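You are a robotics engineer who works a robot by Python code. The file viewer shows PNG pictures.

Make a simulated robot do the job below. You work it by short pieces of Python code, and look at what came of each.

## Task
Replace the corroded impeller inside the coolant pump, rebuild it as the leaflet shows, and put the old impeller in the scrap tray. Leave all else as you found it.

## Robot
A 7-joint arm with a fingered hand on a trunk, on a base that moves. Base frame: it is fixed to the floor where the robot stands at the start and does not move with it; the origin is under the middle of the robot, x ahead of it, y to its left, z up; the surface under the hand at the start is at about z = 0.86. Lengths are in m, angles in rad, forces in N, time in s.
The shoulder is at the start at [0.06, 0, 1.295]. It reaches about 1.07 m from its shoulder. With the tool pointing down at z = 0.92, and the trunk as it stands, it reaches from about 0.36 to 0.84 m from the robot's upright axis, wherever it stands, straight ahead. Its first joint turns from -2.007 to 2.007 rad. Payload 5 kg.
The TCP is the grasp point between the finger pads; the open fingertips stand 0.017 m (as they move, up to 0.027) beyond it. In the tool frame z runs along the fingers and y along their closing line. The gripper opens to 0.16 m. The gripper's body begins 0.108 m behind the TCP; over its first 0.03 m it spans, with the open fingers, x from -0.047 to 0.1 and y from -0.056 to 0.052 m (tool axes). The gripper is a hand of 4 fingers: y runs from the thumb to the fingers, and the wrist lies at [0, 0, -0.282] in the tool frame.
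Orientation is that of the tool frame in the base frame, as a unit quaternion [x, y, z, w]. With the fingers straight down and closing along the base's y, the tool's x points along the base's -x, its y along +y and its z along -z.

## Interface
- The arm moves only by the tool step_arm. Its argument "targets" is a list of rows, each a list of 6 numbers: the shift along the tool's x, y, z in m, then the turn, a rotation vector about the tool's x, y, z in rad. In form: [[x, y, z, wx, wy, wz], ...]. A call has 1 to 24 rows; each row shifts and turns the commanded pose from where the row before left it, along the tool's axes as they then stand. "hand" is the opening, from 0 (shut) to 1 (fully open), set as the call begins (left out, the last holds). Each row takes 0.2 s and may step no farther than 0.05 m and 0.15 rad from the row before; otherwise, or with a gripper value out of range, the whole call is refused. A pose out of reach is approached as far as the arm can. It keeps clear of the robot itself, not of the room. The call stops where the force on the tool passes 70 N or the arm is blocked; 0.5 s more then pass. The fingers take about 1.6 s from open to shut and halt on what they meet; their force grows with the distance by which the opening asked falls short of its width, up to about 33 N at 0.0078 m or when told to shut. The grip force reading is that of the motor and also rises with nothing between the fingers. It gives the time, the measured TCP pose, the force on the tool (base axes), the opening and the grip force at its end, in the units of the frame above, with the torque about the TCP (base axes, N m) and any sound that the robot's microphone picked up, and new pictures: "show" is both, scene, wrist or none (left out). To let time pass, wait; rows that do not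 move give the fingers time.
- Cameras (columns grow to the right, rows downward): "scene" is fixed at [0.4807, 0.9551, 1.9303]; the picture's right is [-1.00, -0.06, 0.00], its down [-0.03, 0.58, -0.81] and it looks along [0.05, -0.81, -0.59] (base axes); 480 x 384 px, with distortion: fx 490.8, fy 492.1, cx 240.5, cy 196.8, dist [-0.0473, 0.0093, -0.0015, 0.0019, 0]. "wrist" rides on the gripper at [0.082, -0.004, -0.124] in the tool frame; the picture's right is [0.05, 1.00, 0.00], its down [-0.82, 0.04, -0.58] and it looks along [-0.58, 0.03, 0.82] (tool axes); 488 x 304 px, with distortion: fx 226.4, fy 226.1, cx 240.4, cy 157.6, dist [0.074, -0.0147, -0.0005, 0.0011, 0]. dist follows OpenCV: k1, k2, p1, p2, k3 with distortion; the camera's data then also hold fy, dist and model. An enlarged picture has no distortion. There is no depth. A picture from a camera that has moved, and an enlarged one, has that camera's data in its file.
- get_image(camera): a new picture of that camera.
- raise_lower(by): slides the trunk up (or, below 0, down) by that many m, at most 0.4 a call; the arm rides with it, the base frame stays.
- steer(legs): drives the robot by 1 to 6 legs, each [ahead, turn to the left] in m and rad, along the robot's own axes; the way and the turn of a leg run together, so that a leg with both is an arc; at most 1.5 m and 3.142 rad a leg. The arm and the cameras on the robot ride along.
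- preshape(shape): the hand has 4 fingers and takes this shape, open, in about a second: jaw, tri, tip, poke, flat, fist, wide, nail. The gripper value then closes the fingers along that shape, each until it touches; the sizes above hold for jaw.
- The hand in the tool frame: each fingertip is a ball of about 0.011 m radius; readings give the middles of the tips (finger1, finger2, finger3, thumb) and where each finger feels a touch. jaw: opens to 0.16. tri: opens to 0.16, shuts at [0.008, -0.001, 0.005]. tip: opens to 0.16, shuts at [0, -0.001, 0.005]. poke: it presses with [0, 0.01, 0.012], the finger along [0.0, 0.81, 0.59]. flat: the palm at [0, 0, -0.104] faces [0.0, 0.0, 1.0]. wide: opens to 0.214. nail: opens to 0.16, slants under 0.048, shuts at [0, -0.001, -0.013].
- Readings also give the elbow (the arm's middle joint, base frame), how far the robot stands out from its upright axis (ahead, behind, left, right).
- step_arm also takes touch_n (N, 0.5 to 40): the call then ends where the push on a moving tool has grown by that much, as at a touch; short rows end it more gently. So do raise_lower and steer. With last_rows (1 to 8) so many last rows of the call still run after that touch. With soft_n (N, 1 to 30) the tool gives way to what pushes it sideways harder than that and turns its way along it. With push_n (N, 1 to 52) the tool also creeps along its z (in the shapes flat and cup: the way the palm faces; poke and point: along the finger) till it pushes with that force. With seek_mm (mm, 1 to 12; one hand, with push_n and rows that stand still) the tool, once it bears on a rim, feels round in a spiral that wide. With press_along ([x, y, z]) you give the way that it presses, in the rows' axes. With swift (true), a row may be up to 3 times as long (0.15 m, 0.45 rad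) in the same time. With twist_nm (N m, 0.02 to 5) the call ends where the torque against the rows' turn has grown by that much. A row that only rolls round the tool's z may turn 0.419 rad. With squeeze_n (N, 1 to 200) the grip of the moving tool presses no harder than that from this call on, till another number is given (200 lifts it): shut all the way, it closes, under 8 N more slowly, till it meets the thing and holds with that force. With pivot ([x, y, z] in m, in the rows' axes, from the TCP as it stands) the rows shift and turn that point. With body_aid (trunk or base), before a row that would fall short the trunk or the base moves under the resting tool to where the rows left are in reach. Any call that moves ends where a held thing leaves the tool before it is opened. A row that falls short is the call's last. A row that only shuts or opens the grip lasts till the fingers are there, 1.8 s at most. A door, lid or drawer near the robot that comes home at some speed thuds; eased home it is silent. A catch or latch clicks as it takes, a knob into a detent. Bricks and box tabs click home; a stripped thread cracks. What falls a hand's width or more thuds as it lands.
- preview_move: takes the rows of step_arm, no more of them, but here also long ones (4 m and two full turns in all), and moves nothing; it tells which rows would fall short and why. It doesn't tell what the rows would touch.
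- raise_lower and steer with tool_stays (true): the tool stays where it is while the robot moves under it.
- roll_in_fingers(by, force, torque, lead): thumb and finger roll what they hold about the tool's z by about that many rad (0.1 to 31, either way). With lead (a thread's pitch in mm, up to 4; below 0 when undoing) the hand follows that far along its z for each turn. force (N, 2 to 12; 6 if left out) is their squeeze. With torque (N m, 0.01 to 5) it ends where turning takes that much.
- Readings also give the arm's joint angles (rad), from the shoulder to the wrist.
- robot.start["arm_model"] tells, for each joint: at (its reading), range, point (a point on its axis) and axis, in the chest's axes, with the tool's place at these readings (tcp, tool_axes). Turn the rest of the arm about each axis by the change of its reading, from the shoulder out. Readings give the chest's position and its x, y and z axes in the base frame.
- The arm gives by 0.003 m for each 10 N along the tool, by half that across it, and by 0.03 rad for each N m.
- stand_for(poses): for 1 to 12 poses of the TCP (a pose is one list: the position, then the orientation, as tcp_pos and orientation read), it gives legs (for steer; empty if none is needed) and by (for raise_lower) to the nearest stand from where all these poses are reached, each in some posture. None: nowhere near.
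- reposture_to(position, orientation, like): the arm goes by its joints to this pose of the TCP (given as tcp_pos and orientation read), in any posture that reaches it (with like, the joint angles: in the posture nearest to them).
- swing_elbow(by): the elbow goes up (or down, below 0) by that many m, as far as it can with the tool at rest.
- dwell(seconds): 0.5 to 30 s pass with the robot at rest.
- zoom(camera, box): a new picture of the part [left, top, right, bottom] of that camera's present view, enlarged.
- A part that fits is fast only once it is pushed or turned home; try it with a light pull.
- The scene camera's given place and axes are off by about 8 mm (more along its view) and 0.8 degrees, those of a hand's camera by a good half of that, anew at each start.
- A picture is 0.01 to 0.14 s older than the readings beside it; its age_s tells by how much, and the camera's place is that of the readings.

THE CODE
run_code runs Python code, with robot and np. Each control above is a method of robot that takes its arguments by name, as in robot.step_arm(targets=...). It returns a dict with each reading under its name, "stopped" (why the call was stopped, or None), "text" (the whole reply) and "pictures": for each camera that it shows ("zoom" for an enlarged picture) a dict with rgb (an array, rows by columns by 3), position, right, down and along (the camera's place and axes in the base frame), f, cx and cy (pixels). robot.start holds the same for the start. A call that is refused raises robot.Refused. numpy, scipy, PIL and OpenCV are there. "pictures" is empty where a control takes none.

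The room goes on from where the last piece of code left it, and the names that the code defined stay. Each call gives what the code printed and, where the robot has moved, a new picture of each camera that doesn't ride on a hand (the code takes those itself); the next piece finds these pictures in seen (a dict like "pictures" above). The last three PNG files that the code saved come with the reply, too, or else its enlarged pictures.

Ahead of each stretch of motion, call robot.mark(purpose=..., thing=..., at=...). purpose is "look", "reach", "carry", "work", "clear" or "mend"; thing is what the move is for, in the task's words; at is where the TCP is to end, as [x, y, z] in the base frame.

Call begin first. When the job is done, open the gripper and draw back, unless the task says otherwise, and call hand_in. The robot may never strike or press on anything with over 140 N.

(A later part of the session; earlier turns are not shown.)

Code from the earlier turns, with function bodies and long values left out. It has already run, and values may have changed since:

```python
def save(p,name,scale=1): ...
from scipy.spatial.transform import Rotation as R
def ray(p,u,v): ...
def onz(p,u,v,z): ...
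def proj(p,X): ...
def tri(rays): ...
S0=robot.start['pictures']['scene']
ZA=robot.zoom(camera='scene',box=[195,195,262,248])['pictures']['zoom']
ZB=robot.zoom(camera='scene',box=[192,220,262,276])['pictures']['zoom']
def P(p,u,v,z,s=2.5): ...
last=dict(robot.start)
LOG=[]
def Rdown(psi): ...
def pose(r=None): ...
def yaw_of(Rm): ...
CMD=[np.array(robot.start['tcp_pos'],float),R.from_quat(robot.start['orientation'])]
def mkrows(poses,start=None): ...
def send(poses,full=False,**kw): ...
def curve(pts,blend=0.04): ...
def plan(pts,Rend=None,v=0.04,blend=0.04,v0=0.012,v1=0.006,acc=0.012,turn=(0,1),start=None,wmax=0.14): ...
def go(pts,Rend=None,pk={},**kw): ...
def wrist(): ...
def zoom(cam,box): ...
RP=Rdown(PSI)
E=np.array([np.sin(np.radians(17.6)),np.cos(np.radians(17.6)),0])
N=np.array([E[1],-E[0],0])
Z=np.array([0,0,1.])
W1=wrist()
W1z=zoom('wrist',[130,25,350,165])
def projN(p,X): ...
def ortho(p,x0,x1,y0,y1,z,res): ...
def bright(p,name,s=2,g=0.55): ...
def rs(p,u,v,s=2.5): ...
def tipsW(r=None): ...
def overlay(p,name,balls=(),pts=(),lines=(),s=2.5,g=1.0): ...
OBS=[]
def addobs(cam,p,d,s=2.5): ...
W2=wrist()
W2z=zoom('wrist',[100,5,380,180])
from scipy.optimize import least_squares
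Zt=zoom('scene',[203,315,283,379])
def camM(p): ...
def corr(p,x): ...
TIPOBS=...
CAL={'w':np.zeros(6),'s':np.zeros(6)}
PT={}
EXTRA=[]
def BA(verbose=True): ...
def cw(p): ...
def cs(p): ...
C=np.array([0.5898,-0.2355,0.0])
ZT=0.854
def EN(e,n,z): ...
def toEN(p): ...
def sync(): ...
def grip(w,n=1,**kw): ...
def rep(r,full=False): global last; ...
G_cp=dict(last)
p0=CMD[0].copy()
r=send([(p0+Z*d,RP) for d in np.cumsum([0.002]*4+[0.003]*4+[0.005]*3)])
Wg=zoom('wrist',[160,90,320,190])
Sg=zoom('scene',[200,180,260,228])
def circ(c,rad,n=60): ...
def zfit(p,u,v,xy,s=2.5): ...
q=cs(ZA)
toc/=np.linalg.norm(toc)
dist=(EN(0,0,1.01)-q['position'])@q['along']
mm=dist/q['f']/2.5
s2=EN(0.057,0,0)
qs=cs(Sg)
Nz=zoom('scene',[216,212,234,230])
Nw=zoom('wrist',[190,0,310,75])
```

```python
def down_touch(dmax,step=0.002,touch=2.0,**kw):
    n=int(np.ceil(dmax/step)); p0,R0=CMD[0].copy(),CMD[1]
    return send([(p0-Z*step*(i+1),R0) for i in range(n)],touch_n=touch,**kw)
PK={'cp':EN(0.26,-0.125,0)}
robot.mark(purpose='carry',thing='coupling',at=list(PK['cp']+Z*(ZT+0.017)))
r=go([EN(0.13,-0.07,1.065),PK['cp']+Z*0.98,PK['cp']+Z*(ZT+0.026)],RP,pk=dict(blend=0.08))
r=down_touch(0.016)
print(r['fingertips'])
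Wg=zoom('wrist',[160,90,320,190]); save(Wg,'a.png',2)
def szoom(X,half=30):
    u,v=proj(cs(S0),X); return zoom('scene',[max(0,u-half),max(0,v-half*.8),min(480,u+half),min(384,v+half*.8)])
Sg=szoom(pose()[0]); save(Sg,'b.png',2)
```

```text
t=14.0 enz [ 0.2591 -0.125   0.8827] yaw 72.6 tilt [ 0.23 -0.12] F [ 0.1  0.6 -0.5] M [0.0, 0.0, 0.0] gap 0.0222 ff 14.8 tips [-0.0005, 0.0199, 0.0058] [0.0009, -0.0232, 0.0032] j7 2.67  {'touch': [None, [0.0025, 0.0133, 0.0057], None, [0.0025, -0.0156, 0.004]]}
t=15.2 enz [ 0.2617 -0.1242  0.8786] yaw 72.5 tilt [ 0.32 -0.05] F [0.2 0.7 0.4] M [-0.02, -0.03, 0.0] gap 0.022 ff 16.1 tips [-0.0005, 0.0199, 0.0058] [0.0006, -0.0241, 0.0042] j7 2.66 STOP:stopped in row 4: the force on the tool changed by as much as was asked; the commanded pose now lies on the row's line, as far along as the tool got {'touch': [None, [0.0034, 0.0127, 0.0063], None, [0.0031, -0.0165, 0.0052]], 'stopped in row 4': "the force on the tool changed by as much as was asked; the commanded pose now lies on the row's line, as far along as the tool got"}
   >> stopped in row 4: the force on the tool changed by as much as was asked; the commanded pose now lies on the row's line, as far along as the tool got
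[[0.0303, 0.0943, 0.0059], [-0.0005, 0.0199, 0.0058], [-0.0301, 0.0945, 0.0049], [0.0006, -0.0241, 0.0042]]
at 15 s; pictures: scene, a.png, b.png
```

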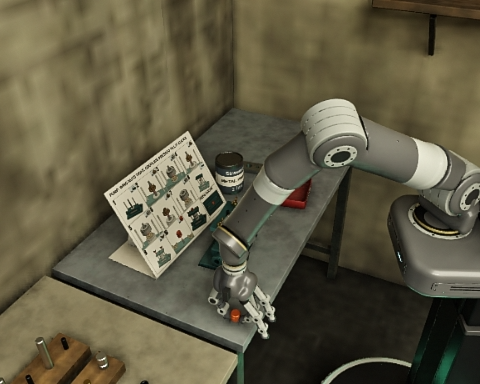

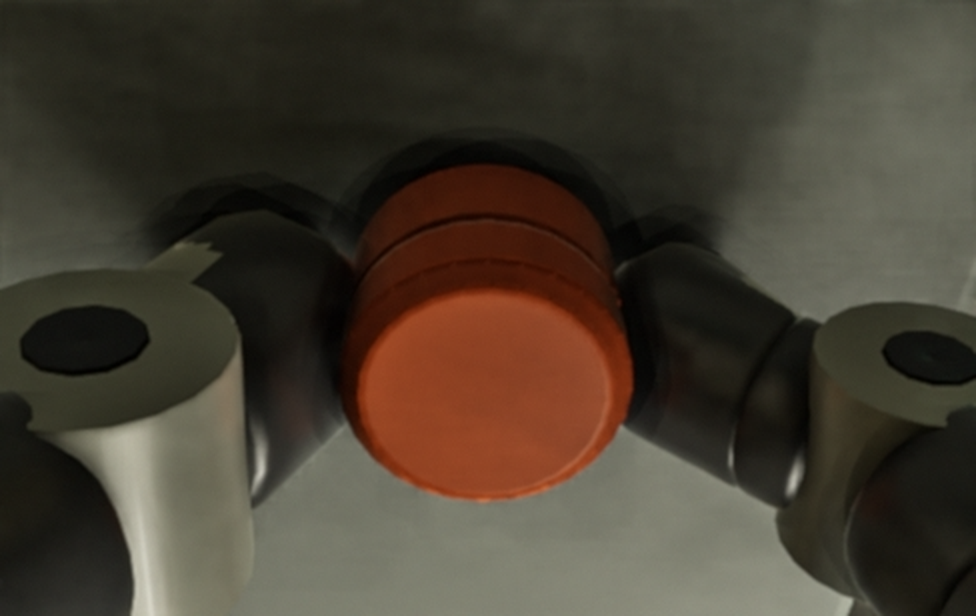

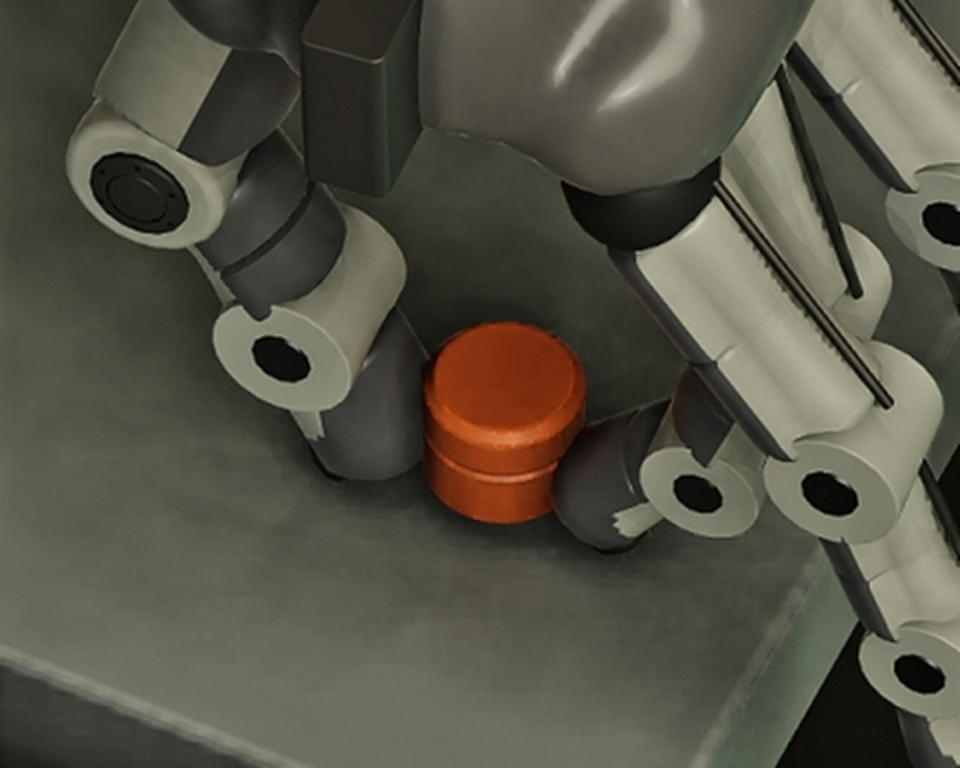

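```python
W3=wrist(); S3=robot.get_image(camera='scene')['pictures']['scene']
W3z=zoom('wrist',[100,0,380,175]); bright(W3z,'a.png',2.5,0.7)
W3b=zoom('wrist',[180,150,420,300]); bright(W3b,'b.png',2.5,0.7)
print(robot.start['pictures']['scene']['position'])
# bench height from the pump's foot: its centre must lie under the shaft
for z in (0.854,0.857,0.86,0.863):
    b=[P(cs(ZB),u,v,z) for u,v in ((103,776),(741,948),(1122,245))]; print(z,toEN((b[0]+b[2])/2))
Sg2=szoom(pose()[0]-Z*0.012,16); bright(Sg2,'c.png',2,0.6)
```

```text
[0.4807 0.9551 1.9303]
0.854 [-0.0008 -0.0011  0.854 ]
0.857 [ 0.0023 -0.0024  0.857 ]
0.86 [ 0.0054 -0.0037  0.86  ]
0.863 [ 0.0085 -0.005   0.863 ]
at 15 s; pictures: a.png, b.png, c.png
```

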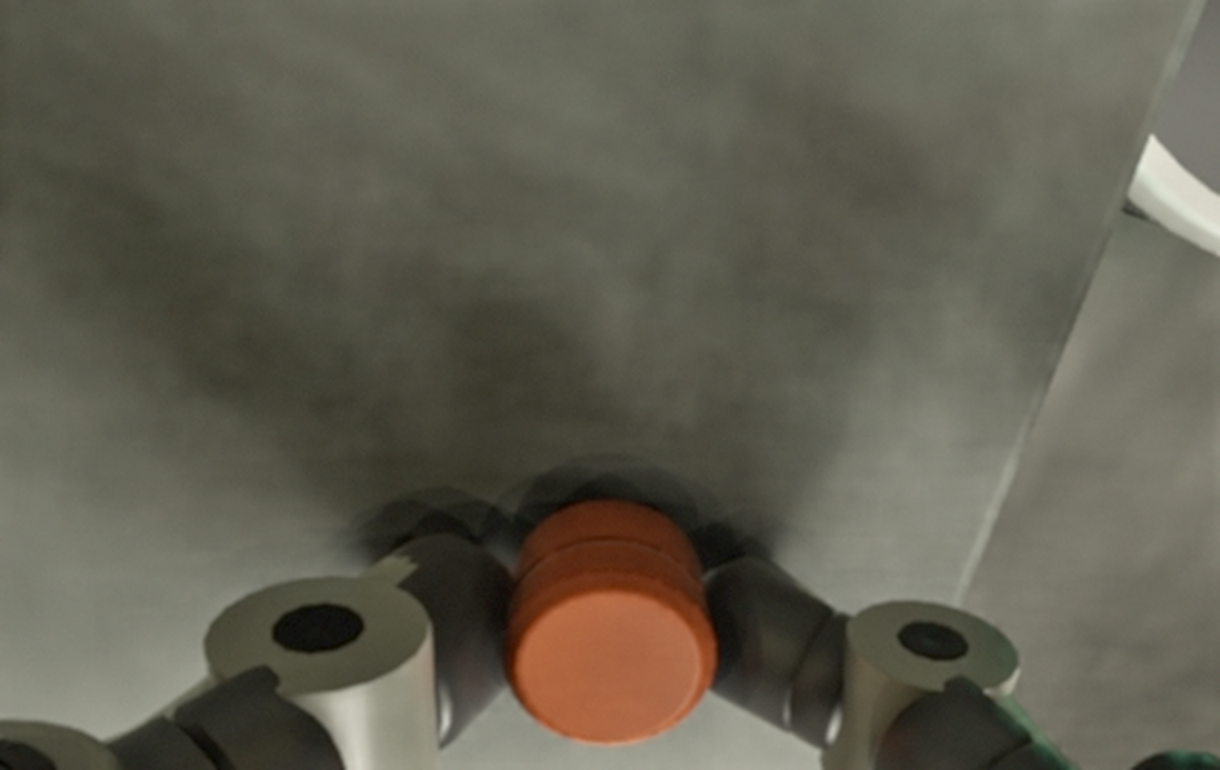

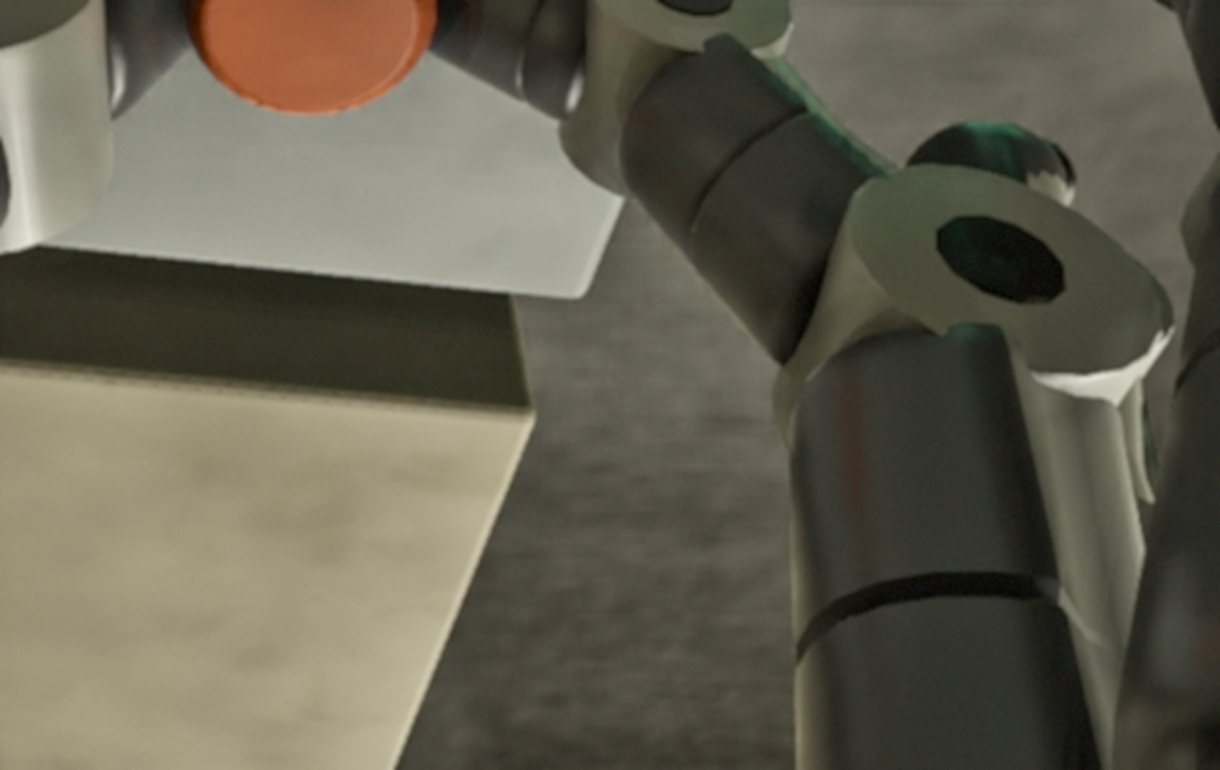

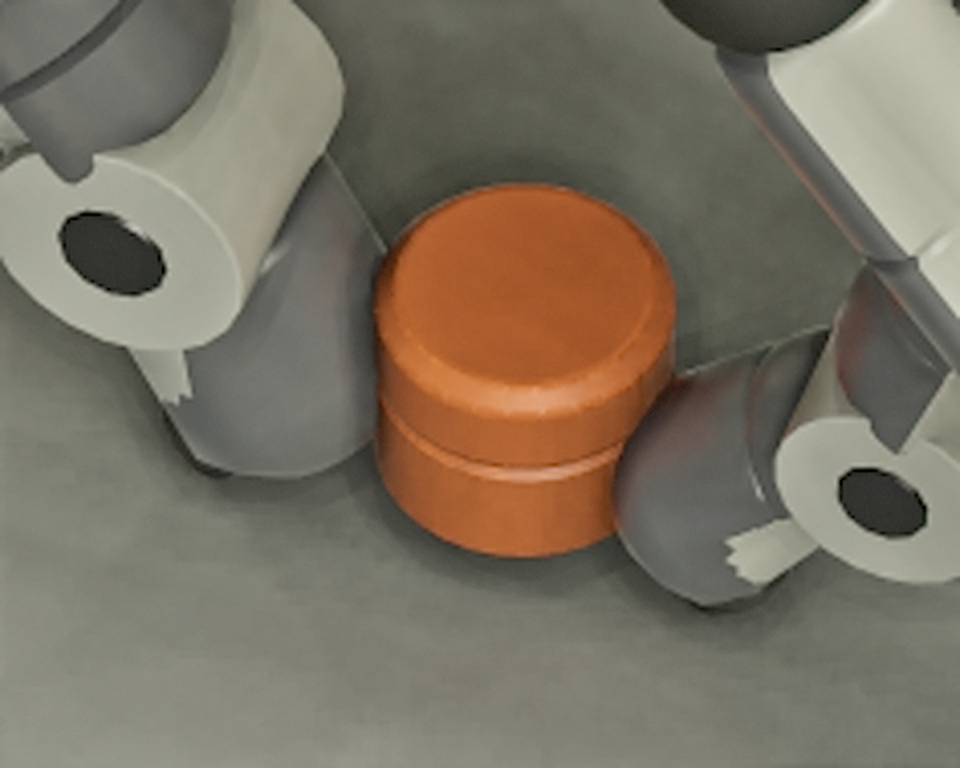

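```python
print(tri([rs(cw(W3b),583,297),rs(cs(Zt),601,455),rs(cw(W1),748,519),rs(cw(W2),782,580)]))
ZT=0.855
r=down_touch(0.010,touch=4.0)
Wg=zoom('wrist',[160,90,320,190]); save(Wg,'a.png',2)
```

```text
(array([0.5216, 0.1398, 0.8532]), [0.0028417313662511294, 0.0004969344359238603, 0.0012643485458338254, 0.0013025801488956382])
t=16.2 enz [ 0.2618 -0.124   0.8785] yaw 72.5 tilt [ 0.23 -0.12] F [0.2 0.4 0.7] M [-0.05, -0.02, 0.04] gap 0.0221 ff 19.6 tips [-0.0005, 0.0199, 0.0058] [0.0006, -0.0241, 0.0042] j7 2.66 STOP:stopped in row 2: the force on the tool changed by as much as was asked; the commanded pose now lies on the row's line, as far along as the tool got {'touch': [None, [0.002, 0.0125, 0.0064], None, [0.0026, -0.016, 0.0046]], 'stopped in row 2': "the force on the tool changed by as much as was asked; the commanded pose now lies on the row's line, as far along as the tool got"}
   >> stopped in row 2: the force on the tool changed by as much as was asked; the commanded pose now lies on the row's line, as far along as the tool got
at 16 s; pictures: scene, a.png
```

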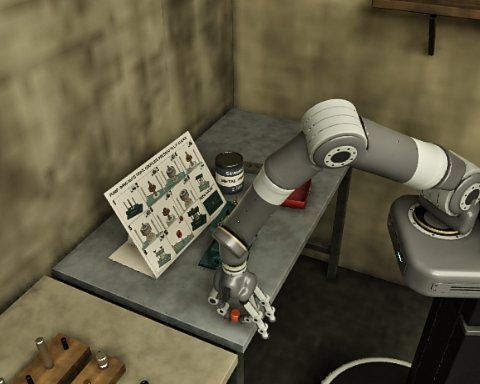

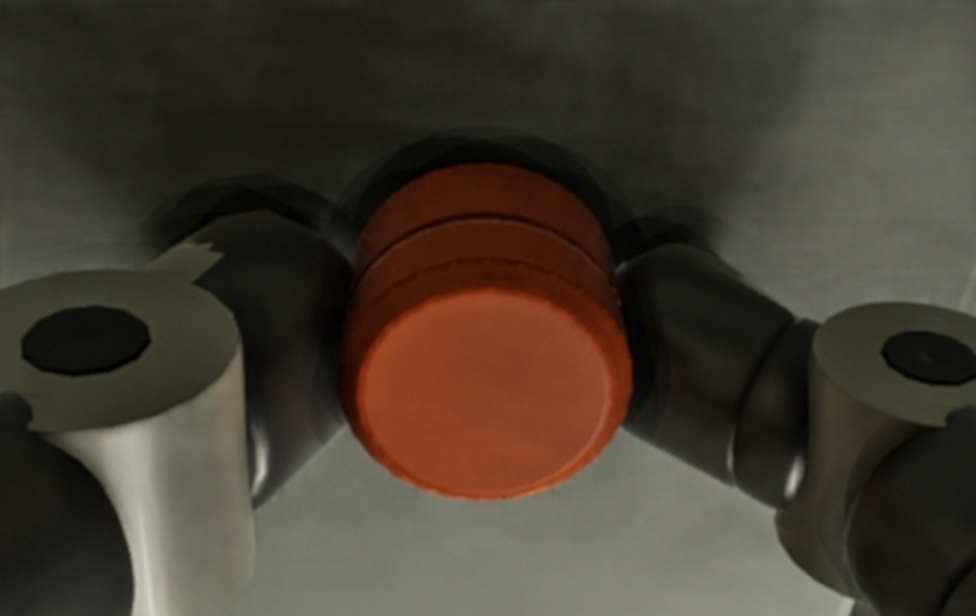

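```python
Sg2=szoom(pose()[0]-Z*0.012,20)
p,Rm=pose(); cc=p+Rm.apply([0.003,-0.0017,0])
overlay(cs(Sg2),'a.png',[(t,0.011) for t in tipsW()],lines=[circ(cc-Z*0.016,0.0142),circ(cc+Z*0.0055,0.012)],s=2,g=0.6)
Wg=zoom('wrist',[160,90,320,190])
overlay(cw(Wg),'b.png',[(t,0.011) for t in tipsW()],lines=[circ(cc-Z*0.016,0.0142),circ(cc+Z*0.0055,0.012)],s=2,g=0.6)
X,e=tri([rs(cw(Wg),484,396,2),rs(cs(Sg2),*( (proj(cs(Sg2),cc+Z*0.0055)+.5)*2-.5),2)]); print(Rm.inv().apply(X-p),e)
```

```text
[ 0.0016 -0.001  -0.0072] [0.000143034061899747, 0.0001430340618998758]
at 16 s; pictures: a.png, b.png
```

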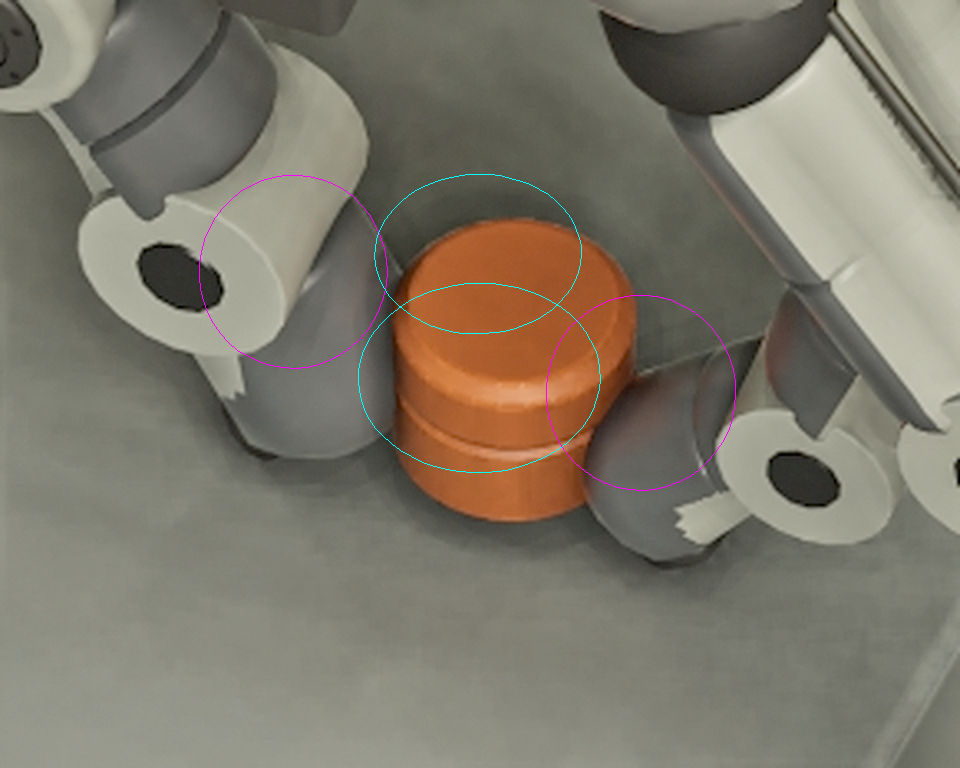

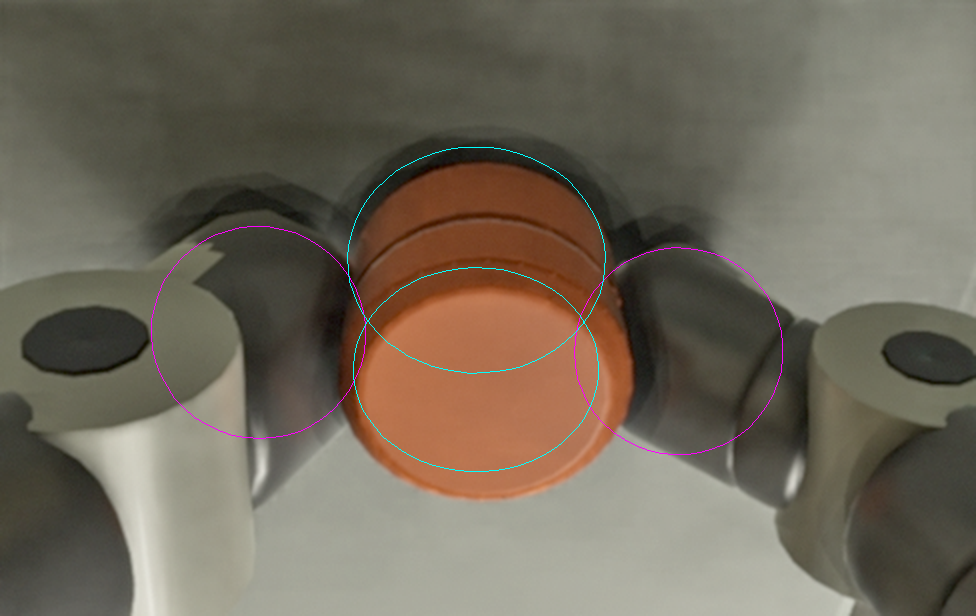

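```python
SgA=zoom('scene',[200,185,260,233]); SgB=zoom('scene',[200,180,260,228])
Rpull=[l for l in LOG if l.get('heard')=='pop'][0]; R3=dict(last)
HOBS=[]  # cam, picture, reading, marker, u, v
def addh(cam,p,rd,d,s=2):
    for k,(u,v) in d.items(): HOBS.append((cam,p,rd,k,(u+.5)/s-.5,(v+.5)/s-.5))
addh('s',SgA,G_cp,{'tcap':(241,338),'fcap':(619,442)})
addh('s',SgB,Rpull,{'tcap':(238,258),'fcap':(620,360)})
addh('s',Sg2,R3,{'tcap':(181,277),'fcap':(803,478)})
addobs('s',Sg2,{'cp3':(515,301)},2); addobs('w',Wg,{'cp3':(484,396)},2)
addobs('w',W3b,{'tc':(583,297)})
addobs('s',ZB,{'m1':(103,776),'m2':(741,948),'m3':(1122,245)})
H0={'tcap':[-0.013,-0.037,-0.017],'fcap':[-0.011,0.035,-0.008]}
X0G={'m1':[0.6792,-0.1527,0.856],'m2':[0.5594,-0.116,0.856],'m3':[0.4974,-0.3147,0.856]}
def pid(p): return tuple(np.round(p['position'],4))
def BA(verbose=True,sp=0.0007):
    names=sorted({o[2] for o in OBS}); names=[n for n in names if sum(o[2]==n for o in OBS)>1 or n in X0G]
    X0=[X0G[n] if n in X0G else tri([ray(o[1],o[3],o[4]) for o in OBS if o[2]==n])[0] for n in names]
    hn=sorted({o[3] for o in HOBS}); obs=[o for o in OBS if o[2] in names]
    ids=sorted({pid(o[1]) for o in obs if o[0]=='w'}); nX=3*len(names); nH=3*len(hn)
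    Ms={id(o[1]):camM(o[1]) for o in obs+HOBS+TIPOBS}
    def res(x):
        c={'w':x[:6],'s':x[6:12]}; X=dict(zip(names,x[12:12+nX].reshape(-1,3))); H=dict(zip(hn,x[12+nX:12+nX+nH].reshape(-1,3)))
        D=dict(zip(ids,x[12+nX+nH:].reshape(-1,3))); out=[]; Rc={k:R.from_rotvec(v[3:]).as_matrix() for k,v in c.items()}; cache={}
        def cq(cam,p):
            if id(p) not in cache:
                M=Ms[id(p)]; q=dict(p); q['position']=p['position']+M@c[cam][:3]; q['right'],q['down'],q['along']=(M@Rc[cam]).T; cache[id(p)]=q
            return cache[id(p)]
        for cam,p,k,u,v in obs:
            q=cq(cam,p); Xk=X[k]-(D[pid(p)] if cam=='w' else 0); d=(Xk-q['position'])@q['along']
            sig=np.hypot(0.6,0.0003*q['f']/d)
            if cam=='w': sig=np.hypot(sig,0.001*q['f'])
            out+=list((proj(q,Xk)-[u,v])/sig)
        for cam,p,Xw,u,v,s,sg in TIPOBS:
            q=cq(cam,p); d=(Xw-q['position'])@q['along']
            out+=list((proj(q,Xw)-[(u+.5)/s-.5,(v+.5)/s-.5])*d/q['f']/sg)
        for cam,p,rd,k,u,v in HOBS:
            q=cq(cam,p); pp,Rm=pose(rd); Xw=pp+Rm.apply(H[k]); d=(Xw-q['position'])@q['along']
            out+=list((proj(q,Xw)-[u,v])*d/q['f']/0.0008)
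        for k in hn: out+=list((H[k]-H0[k])/0.01)
        for f in EXTRA: out+=list(np.atleast_1d(f(X)))
        out+=list(x[12+nX+nH:]/sp)
        out+=list(x[:3]/0.003)+list(x[3:6]/0.005)+list(x[6:9]/[.005,.005,.012])+list(x[9:12]/0.009)
        return np.array(out)
    s=least_squares(res,np.r_[CAL['w'],CAL['s'],np.ravel(X0),np.ravel([H0[k] for k in hn]),np.zeros(3*len(ids))],loss='soft_l1',f_scale=2,x_scale=0.001)
    cov=np.linalg.inv(s.jac.T@s.jac); sd=np.sqrt(np.diag(cov))
    CAL['w'],CAL['s']=s.x[:6],s.x[6:12]; PT.update(zip(names,s.x[12:12+nX].reshape(-1,3)))
    if verbose:
        print('w',CAL['w'],sd[:6]);print('s',CAL['s'],sd[6:12]); print('rms',np.sqrt(np.mean(s.fun**2)),'max',np.abs(s.fun).max())
        for i,n in enumerate(names): print(n,PT[n],toEN(PT[n]),sd[12+3*i:15+3*i])
        print(dict(zip(hn,s.x[12+nX:12+nX+nH].reshape(-1,3)))); print(s.x[12+nX+nH:].reshape(-1,3))
    return s
EXTRA.append(lambda X:[(X[a][2]-X['m1'][2])/0.0003 for a in ('m2','m3')]+[(X['tc'][2]+0.001-X['m1'][2])/0.001]+list(((X['m1']+X['m3'])/2-(X['s1']+X['s2'])/2)[:2]/0.0007))
s=BA()
```

```text
w [ 0.0006 -0.0005  0.0074 -0.0041 -0.0028  0.0026] [0.0009 0.0012 0.0014 0.003  0.0026 0.0034]
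s [-0.0002  0.0004  0.0127  0.0005 -0.0001  0.0074] [0.0036 0.0039 0.0059 0.0028 0.0025 0.0018]
rms 0.41240912745837094 max 2.457806334062758
A [ 0.5957 -0.3119  0.9968] [-0.071   0.0287  0.9968] [0.0009 0.0013 0.0012]
B [ 0.5405 -0.2939  0.9967] [-0.0706 -0.0293  0.9967] [0.0008 0.0012 0.0012]
C [ 0.5837 -0.1603  0.997 ] [ 0.0698 -0.0286  0.997 ] [0.0008 0.0012 0.0012]
D [ 0.6389 -0.1782  0.9968] [0.0695 0.0294 0.9968] [0.0009 0.0012 0.0012]
cp [ 0.5894 -0.2364  1.0254] [-0.001  -0.0001  1.0254] [0.0008 0.0012 0.0011]
cp3 [0.55   0.0497 0.8855] [ 0.2598 -0.1242  0.8855] [0.0009 0.0014 0.0018]
k1 [0.6794 0.3392 0.8538] [ 0.5749 -0.0884  0.8538] [0.0045 0.0228 0.0123]
lc [ 0.797  -0.0915  0.8621] [0.1999 0.1539 0.8621] [0.0016 0.0018 0.0021]
m1 [ 0.6801 -0.1573  0.8582] [0.1018 0.0625 0.8582] [0.0012 0.0014 0.0018]
m2 [ 0.5616 -0.1193  0.8582] [ 0.1022 -0.0621  0.8582] [0.001  0.0015 0.0018]
m3 [ 0.4991 -0.315   0.8582] [-0.1032 -0.0625  0.8582] [0.001  0.0015 0.0018]
s1 [ 0.5723 -0.2898  1.0074] [-0.057  -0.0002  1.0074] [0.0008 0.0012 0.0012]
s2 [ 0.607  -0.1824  1.0076] [0.0558 0.0003 1.0076] [0.0009 0.0012 0.0012]
tc [0.5251 0.1355 0.857 ] [ 0.3341 -0.1739  0.857 ] [0.0009 0.0018 0.0017]
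{'fcap': array([-0.0156,  0.0417, -0.0132]), 'tcap': array([-0.0183, -0.0327, -0.02  ])}
[[ 0.0002 -0.0001 -0.0001]
 [-0.0004  0.     -0.    ]
 [-0.0004  0.0002 -0.0005]
 [ 0.0004 -0.0001  0.0005]]
at 16 s; pictures: 071_zoom.png, 072_zoom.png
```

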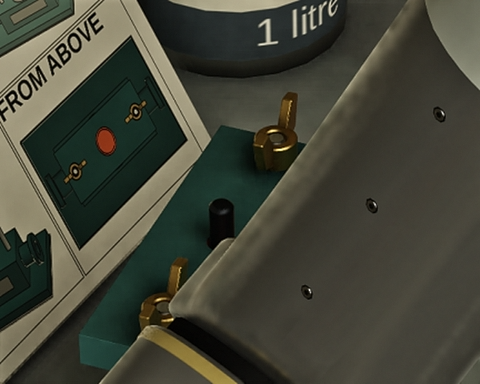

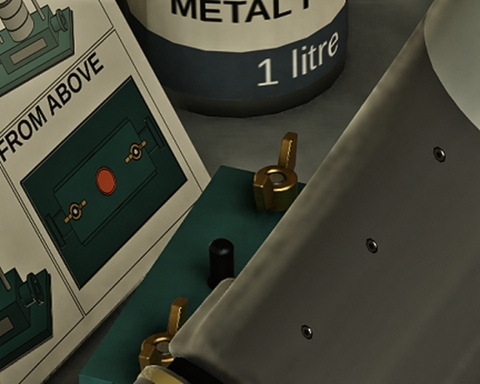

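```python
robot.mark(purpose='clear',thing='coupling',at=list(pose()[0]+Z*0.1))
r=grip(0.042)
print(r['fingertips'])
Sg3=zoom('scene',[int(round(v)) for v in (lambda u,v:[u-20,v-16,u+20,v+16])(*proj(S0,[0.5500,0.0497,0.868]))])
R4=dict(last)
overlay(cs(Sg3),'a.png',[(t,0.011) for t in tipsW()],lines=[circ(PT['cp3'],0.012),circ(PT['cp3']-Z*0.0215,0.0142)],s=2,g=0.6)
Wg3=zoom('wrist',[160,90,320,190])
overlay(cw(Wg3),'b.png',[(t,0.011) for t in tipsW()],lines=[circ(PT['cp3'],0.012),circ(PT['cp3']-Z*0.0215,0.0142)],s=2,g=0.6)
```

```text
t=17.7 enz [ 0.2618 -0.1241  0.8783] yaw 72.6 tilt [ 0.23 -0.12] F [ 0.  -0.1  1. ] M [0.01, 0.02, 0.03] gap 0.0352 ff 0.0 tips [0.0003, 0.0166, 0.002] [0.0005, -0.0279, 0.0021] j7 2.66  {'touch': [None, [0.0013, 0.0087, 0.0019], None, [0.0026, -0.0178, 0.0018]]}
[[0.0303, 0.1173, -0.0076], [0.0003, 0.0166, 0.002], [-0.0301, 0.1167, -0.0079], [0.0005, -0.0279, 0.0021]]
at 18 s; pictures: scene, a.png, b.png
```

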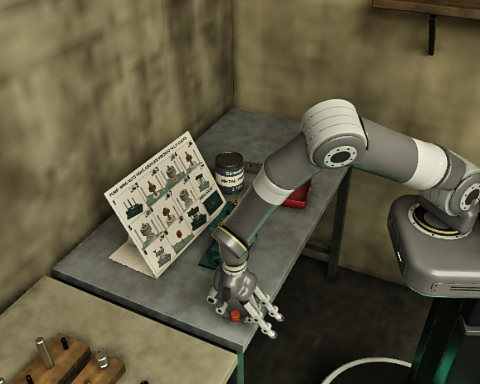

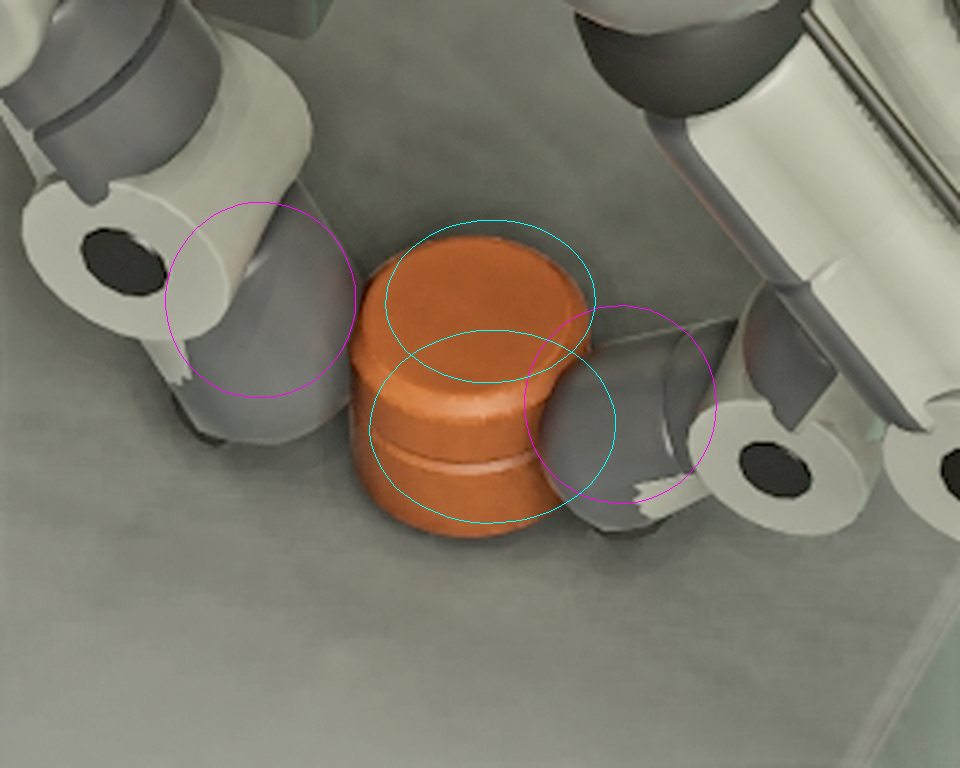

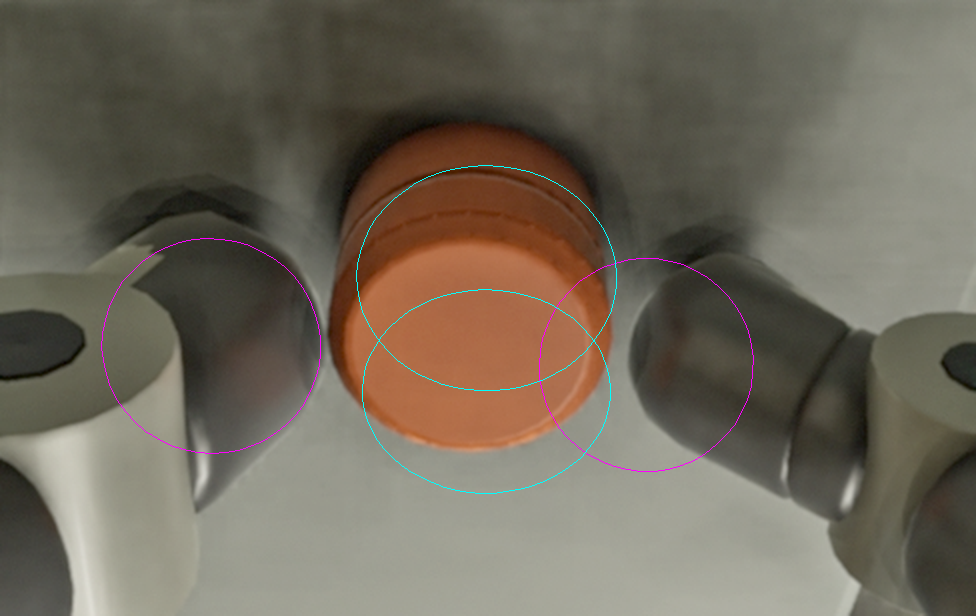

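```python
X,e=tri([rs(cs(Sg3),470,317,2),rs(cw(Wg3),471,346,2)]); print('coupling top',toEN(X),e); PK['cp']=X.copy()
C=np.array([0.5896,-0.2362,0.0]); ZT=0.8585; ZP=0.997
S1=EN(-0.0564,0,0); S2=EN(0.0564,0,0)
YO=-0.0015
def at(axis,z,psi,yo=None,xo=0.0):
    Rm=Rdown(psi); yo=YO if yo is None else yo
    return np.array([axis[0],axis[1],z])-Rm.apply([xo,yo,0]),Rm
rep(robot.dwell(seconds=0.5)) if False else None
sync()
pa,Ra=at(S1,ZP+0.0225,np.radians(107))
robot.mark(purpose='reach',thing='wing nut',at=list(pa))
p0=CMD[0].copy()
r=go([p0+Z*0.11,EN(0.11,-0.07,1.075),pa+Z*0.055,pa],Ra,pk=dict(blend=[0.07,0.06,0.03],turn=(0.15,0.85),v1=0.004))
print(r['fingertips'])
Wn=zoom('wrist',[160,80,320,180]); overlay(cw(Wn),'a.png',[(t,0.011) for t in tipsW()],lines=[circ(S1+Z*(ZP+0.0108),0.0086)],s=2,g=0.6)
def szoom(X,half=30):
    u,v=proj(cs(S0),X); return zoom('scene',[max(0,u-half),max(0,v-half*.8),min(480,u+half),min(384,v+half*.8)])
Sn=szoom(pose()[0]-Z*0.012,20); overlay(cs(Sn),'b.png',[(t,0.011) for t in tipsW()],lines=[circ(S1+Z*(ZP+0.0108),0.0086)],s=2,g=0.6)
```

```text
coupling top [ 0.2581 -0.1218  0.8797] [0.0008097474578960244, 0.0008097474578959678]
t=21.4 enz [-0.0587 -0.0024  1.0204] yaw 106.7 tilt [0.22 0.07] F [ 0.  -0.3 -0.5] M [-0.02, 0.02, -0.04] gap 0.0412 ff 0.0 tips [0.0003, 0.0317, 0.0073] [0.0001, -0.0344, 0.0037] j7 1.68  {}
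[[0.0299, 0.1257, -0.0144], [0.0003, 0.0317, 0.0073], [-0.0293, 0.1253, -0.0157], [0.0001, -0.0344, 0.0037]]
at 21 s; pictures: scene, a.png, b.png
```

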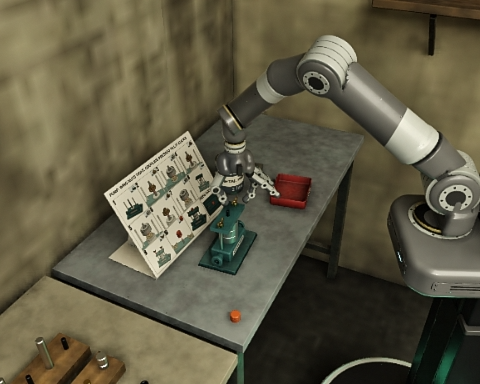

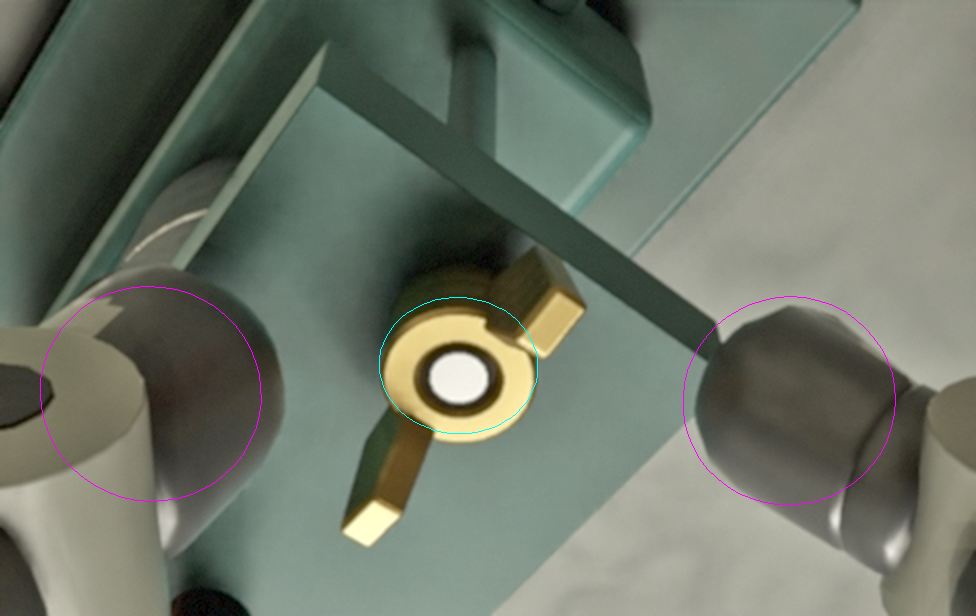

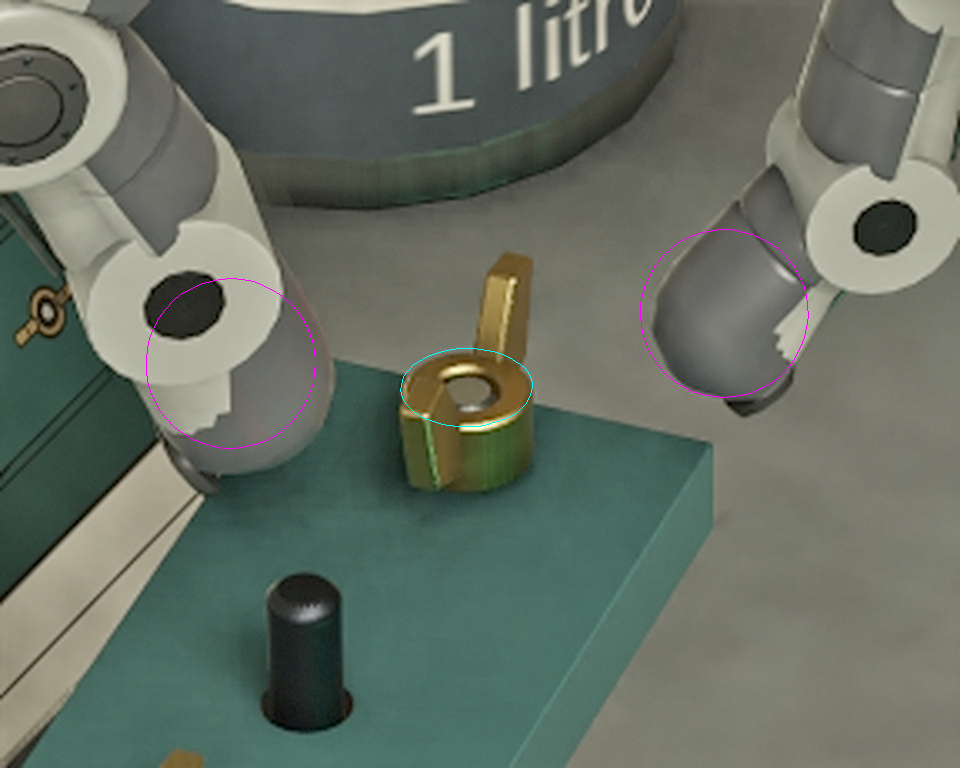

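```python
YO=-0.0005
sync(); pa,Ra=at(S1,ZP+0.0222,np.radians(107))
r=send([(pa,Ra)]*5,hand=0.006/0.16)
print(r['fingertips'])
def look(name='',half=20,g=0.6,lines=(),box=[160,80,320,180]):
    global Wn,Sn
    Wn=zoom('wrist',box); overlay(cw(Wn),'a.png',lines=lines,s=2,g=g)
    Sn=szoom(pose()[0]-Z*0.012,half); overlay(cs(Sn),'b.png',lines=lines,s=2,g=g)
look()
```

```text
t=22.9 enz [-0.0571 -0.0004  1.0203] yaw 107.2 tilt [-0.36  0.36] F [-0.3 -0.2  0.5] M [0.01, 0.02, 0.02] gap 0.0101 ff 4.7 tips [0.0, 0.0136, 0.0063] [-0.0005, -0.0178, 0.0046] j7 1.68  {'touch': [None, [0.0005, 0.0074, 0.0106], None, [-0.0026, -0.0099, 0.0101]]}
[[0.0305, 0.1166, -0.0081], [0.0, 0.0136, 0.0063], [-0.0302, 0.1182, -0.0091], [-0.0005, -0.0178, 0.0046]]
at 23 s; pictures: scene, a.png, b.png
```

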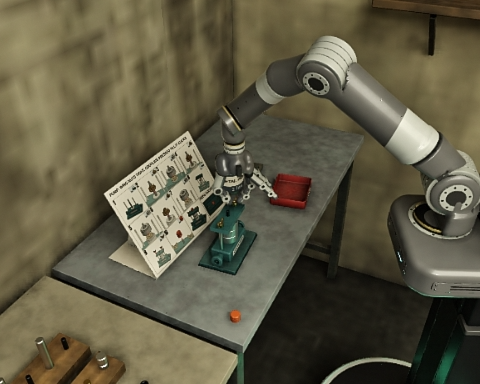

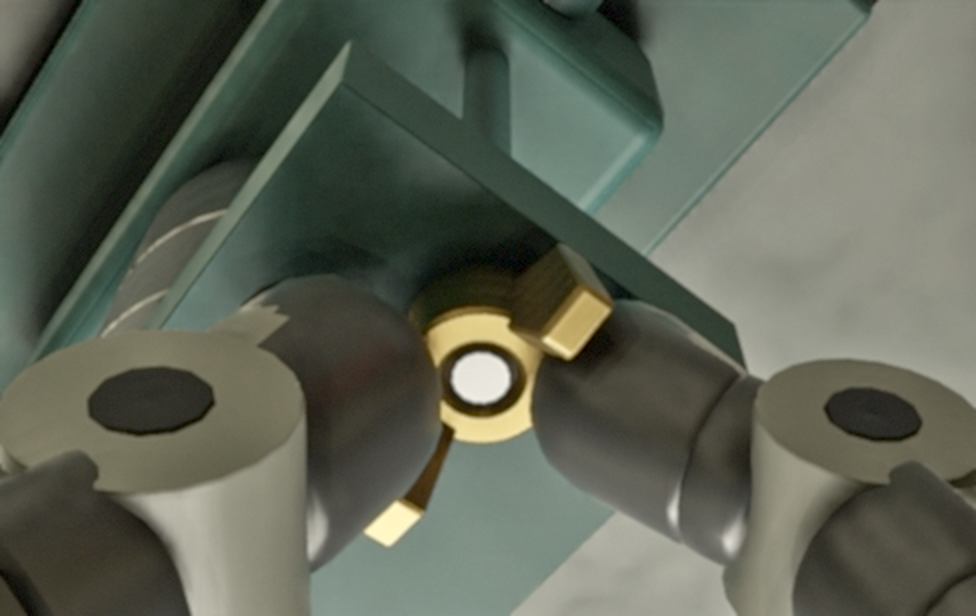

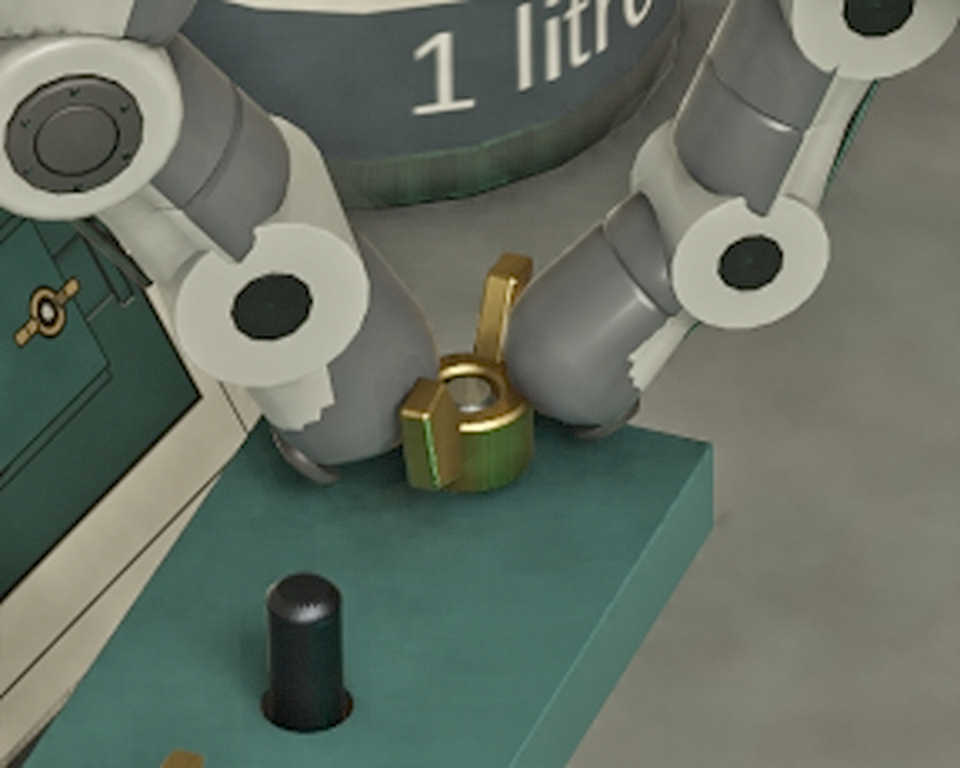

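```python
def turn_rows(angles,dz=0.0,yo=None):
    # roll about the pinch's middle; angles > 0 = anticlockwise seen from above; dz = rise per turn
    yo=YO if yo is None else yo
    p0,R0=CMD[0].copy(),CMD[1]; ax=p0+R0.apply([0,yo,0]); out=[]; a=0
    for da in angles:
        a+=da; Rm=R.from_euler('z',a)*R0
        out.append((ax-Rm.apply([0,yo,0])+Z*dz*a/(2*np.pi),Rm))
    return out
robot.mark(purpose='work',thing='wing nut',at=list(CMD[0]))
r=send(turn_rows([0.06]*8+[0.1]*2,dz=0.0015),hand=0.002/0.16,twist_nm=0.3)
print(r['fingertips'])
look()
```

```text
t=25.2 enz [-0.0573  0.0002  1.0205] yaw 146.0 tilt [-0.69  0.12] F [-1.5  0.8  3.2] M [0.02, -0.06, -0.04] gap 0.0101 ff 5.2 tips [0.0, 0.0136, 0.0063] [-0.0005, -0.0178, 0.0046] j7 1.13  {'touch': [None, [0.0005, 0.0072, 0.0112], None, [-0.0024, -0.0096, 0.008]]}
[[0.03, 0.1178, -0.0085], [0.0, 0.0136, 0.0063], [-0.0289, 0.117, -0.0084], [-0.0005, -0.0178, 0.0046]]
at 25 s; pictures: scene, a.png, b.png
```

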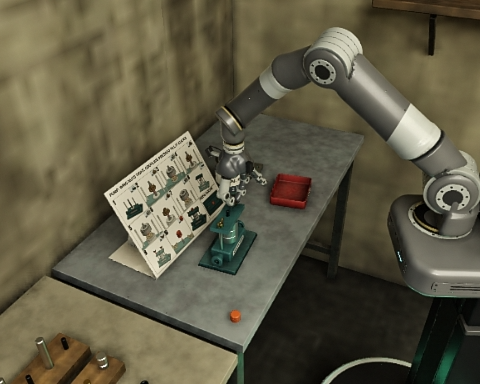

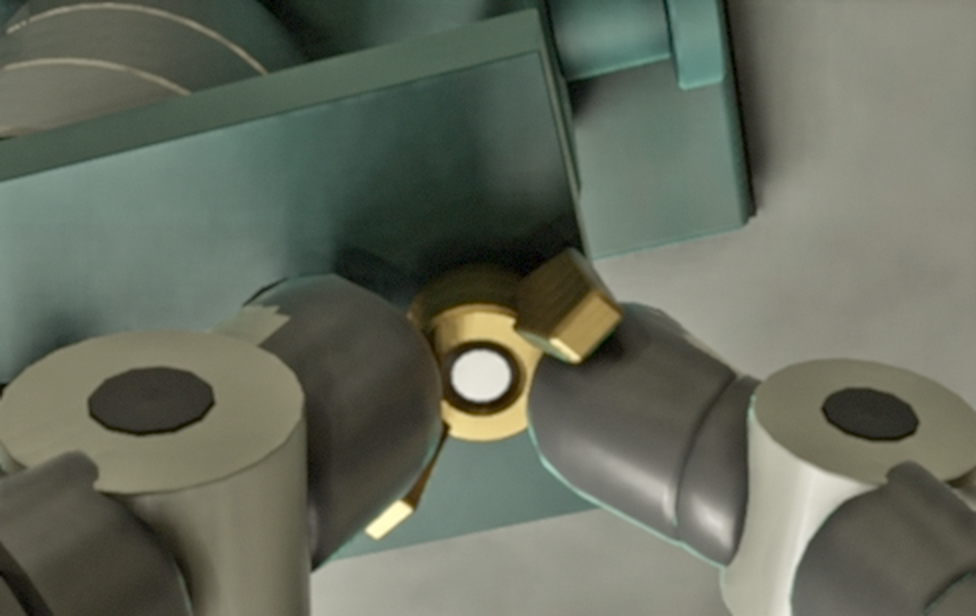

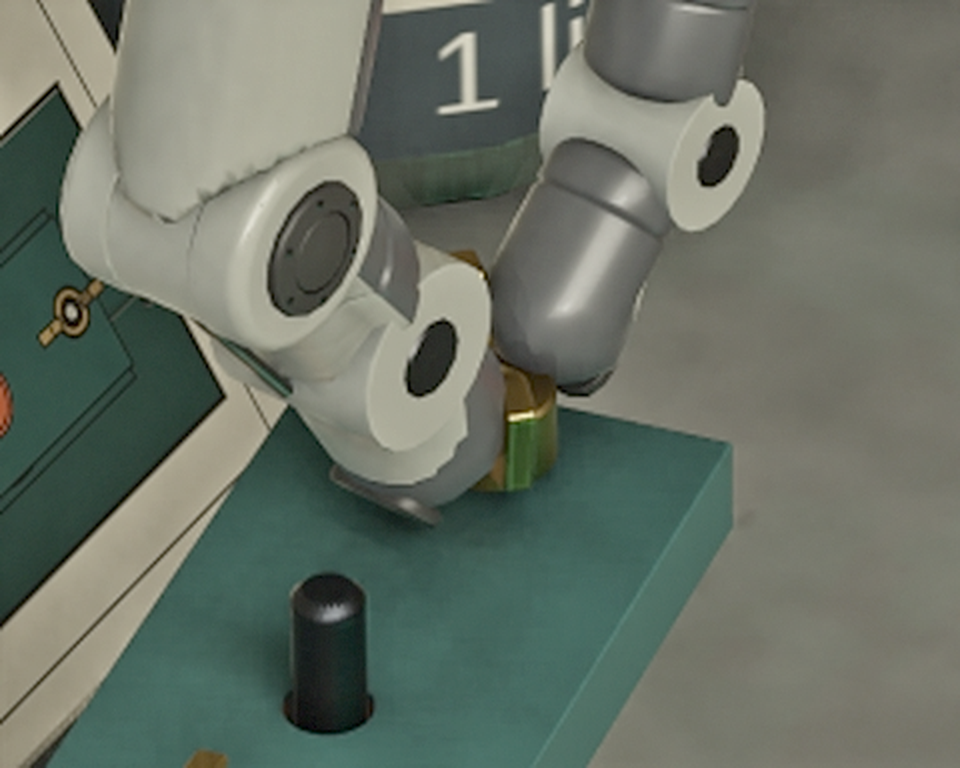

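```python
rem=np.radians(287)-yaw_of(CMD[1])
an=np.array([0.15,0.28,0.35,0.35,0.35,0.35,0.3,0.2,0.1]); an*=rem/an.sum()
def roll_rows(angles,dz=0.0):
    return turn_rows(angles,dz,yo=0.0)
try:
    r=send(roll_rows(an,dz=0.003),twist_nm=0.4)
except robot.Refused as ex:
    print('refused',ex)
print(last['fingertips'])
look(); W5=wrist(); bright(W5,'c.png',2.5,0.7)
```

```text
t=27.4 enz [-0.0551  0.0014  1.021 ] yaw -72.8 tilt [-0.22  0.29] F [2.1 1.3 1.6] M [0.02, -0.05, -0.03] gap 0.0102 ff 5.0 tips [0.0, 0.0136, 0.0063] [-0.0002, -0.0176, 0.0025] j7 -0.91  {'touch': [None, [0.0005, 0.0081, 0.0106], None, [-0.0047, -0.009, 0.0055]]}
[[0.03, 0.1178, -0.0085], [0.0, 0.0136, 0.0063], [-0.0289, 0.117, -0.0084], [-0.0002, -0.0176, 0.0025]]
at 27 s; pictures: scene, a.png, b.png, c.png
```

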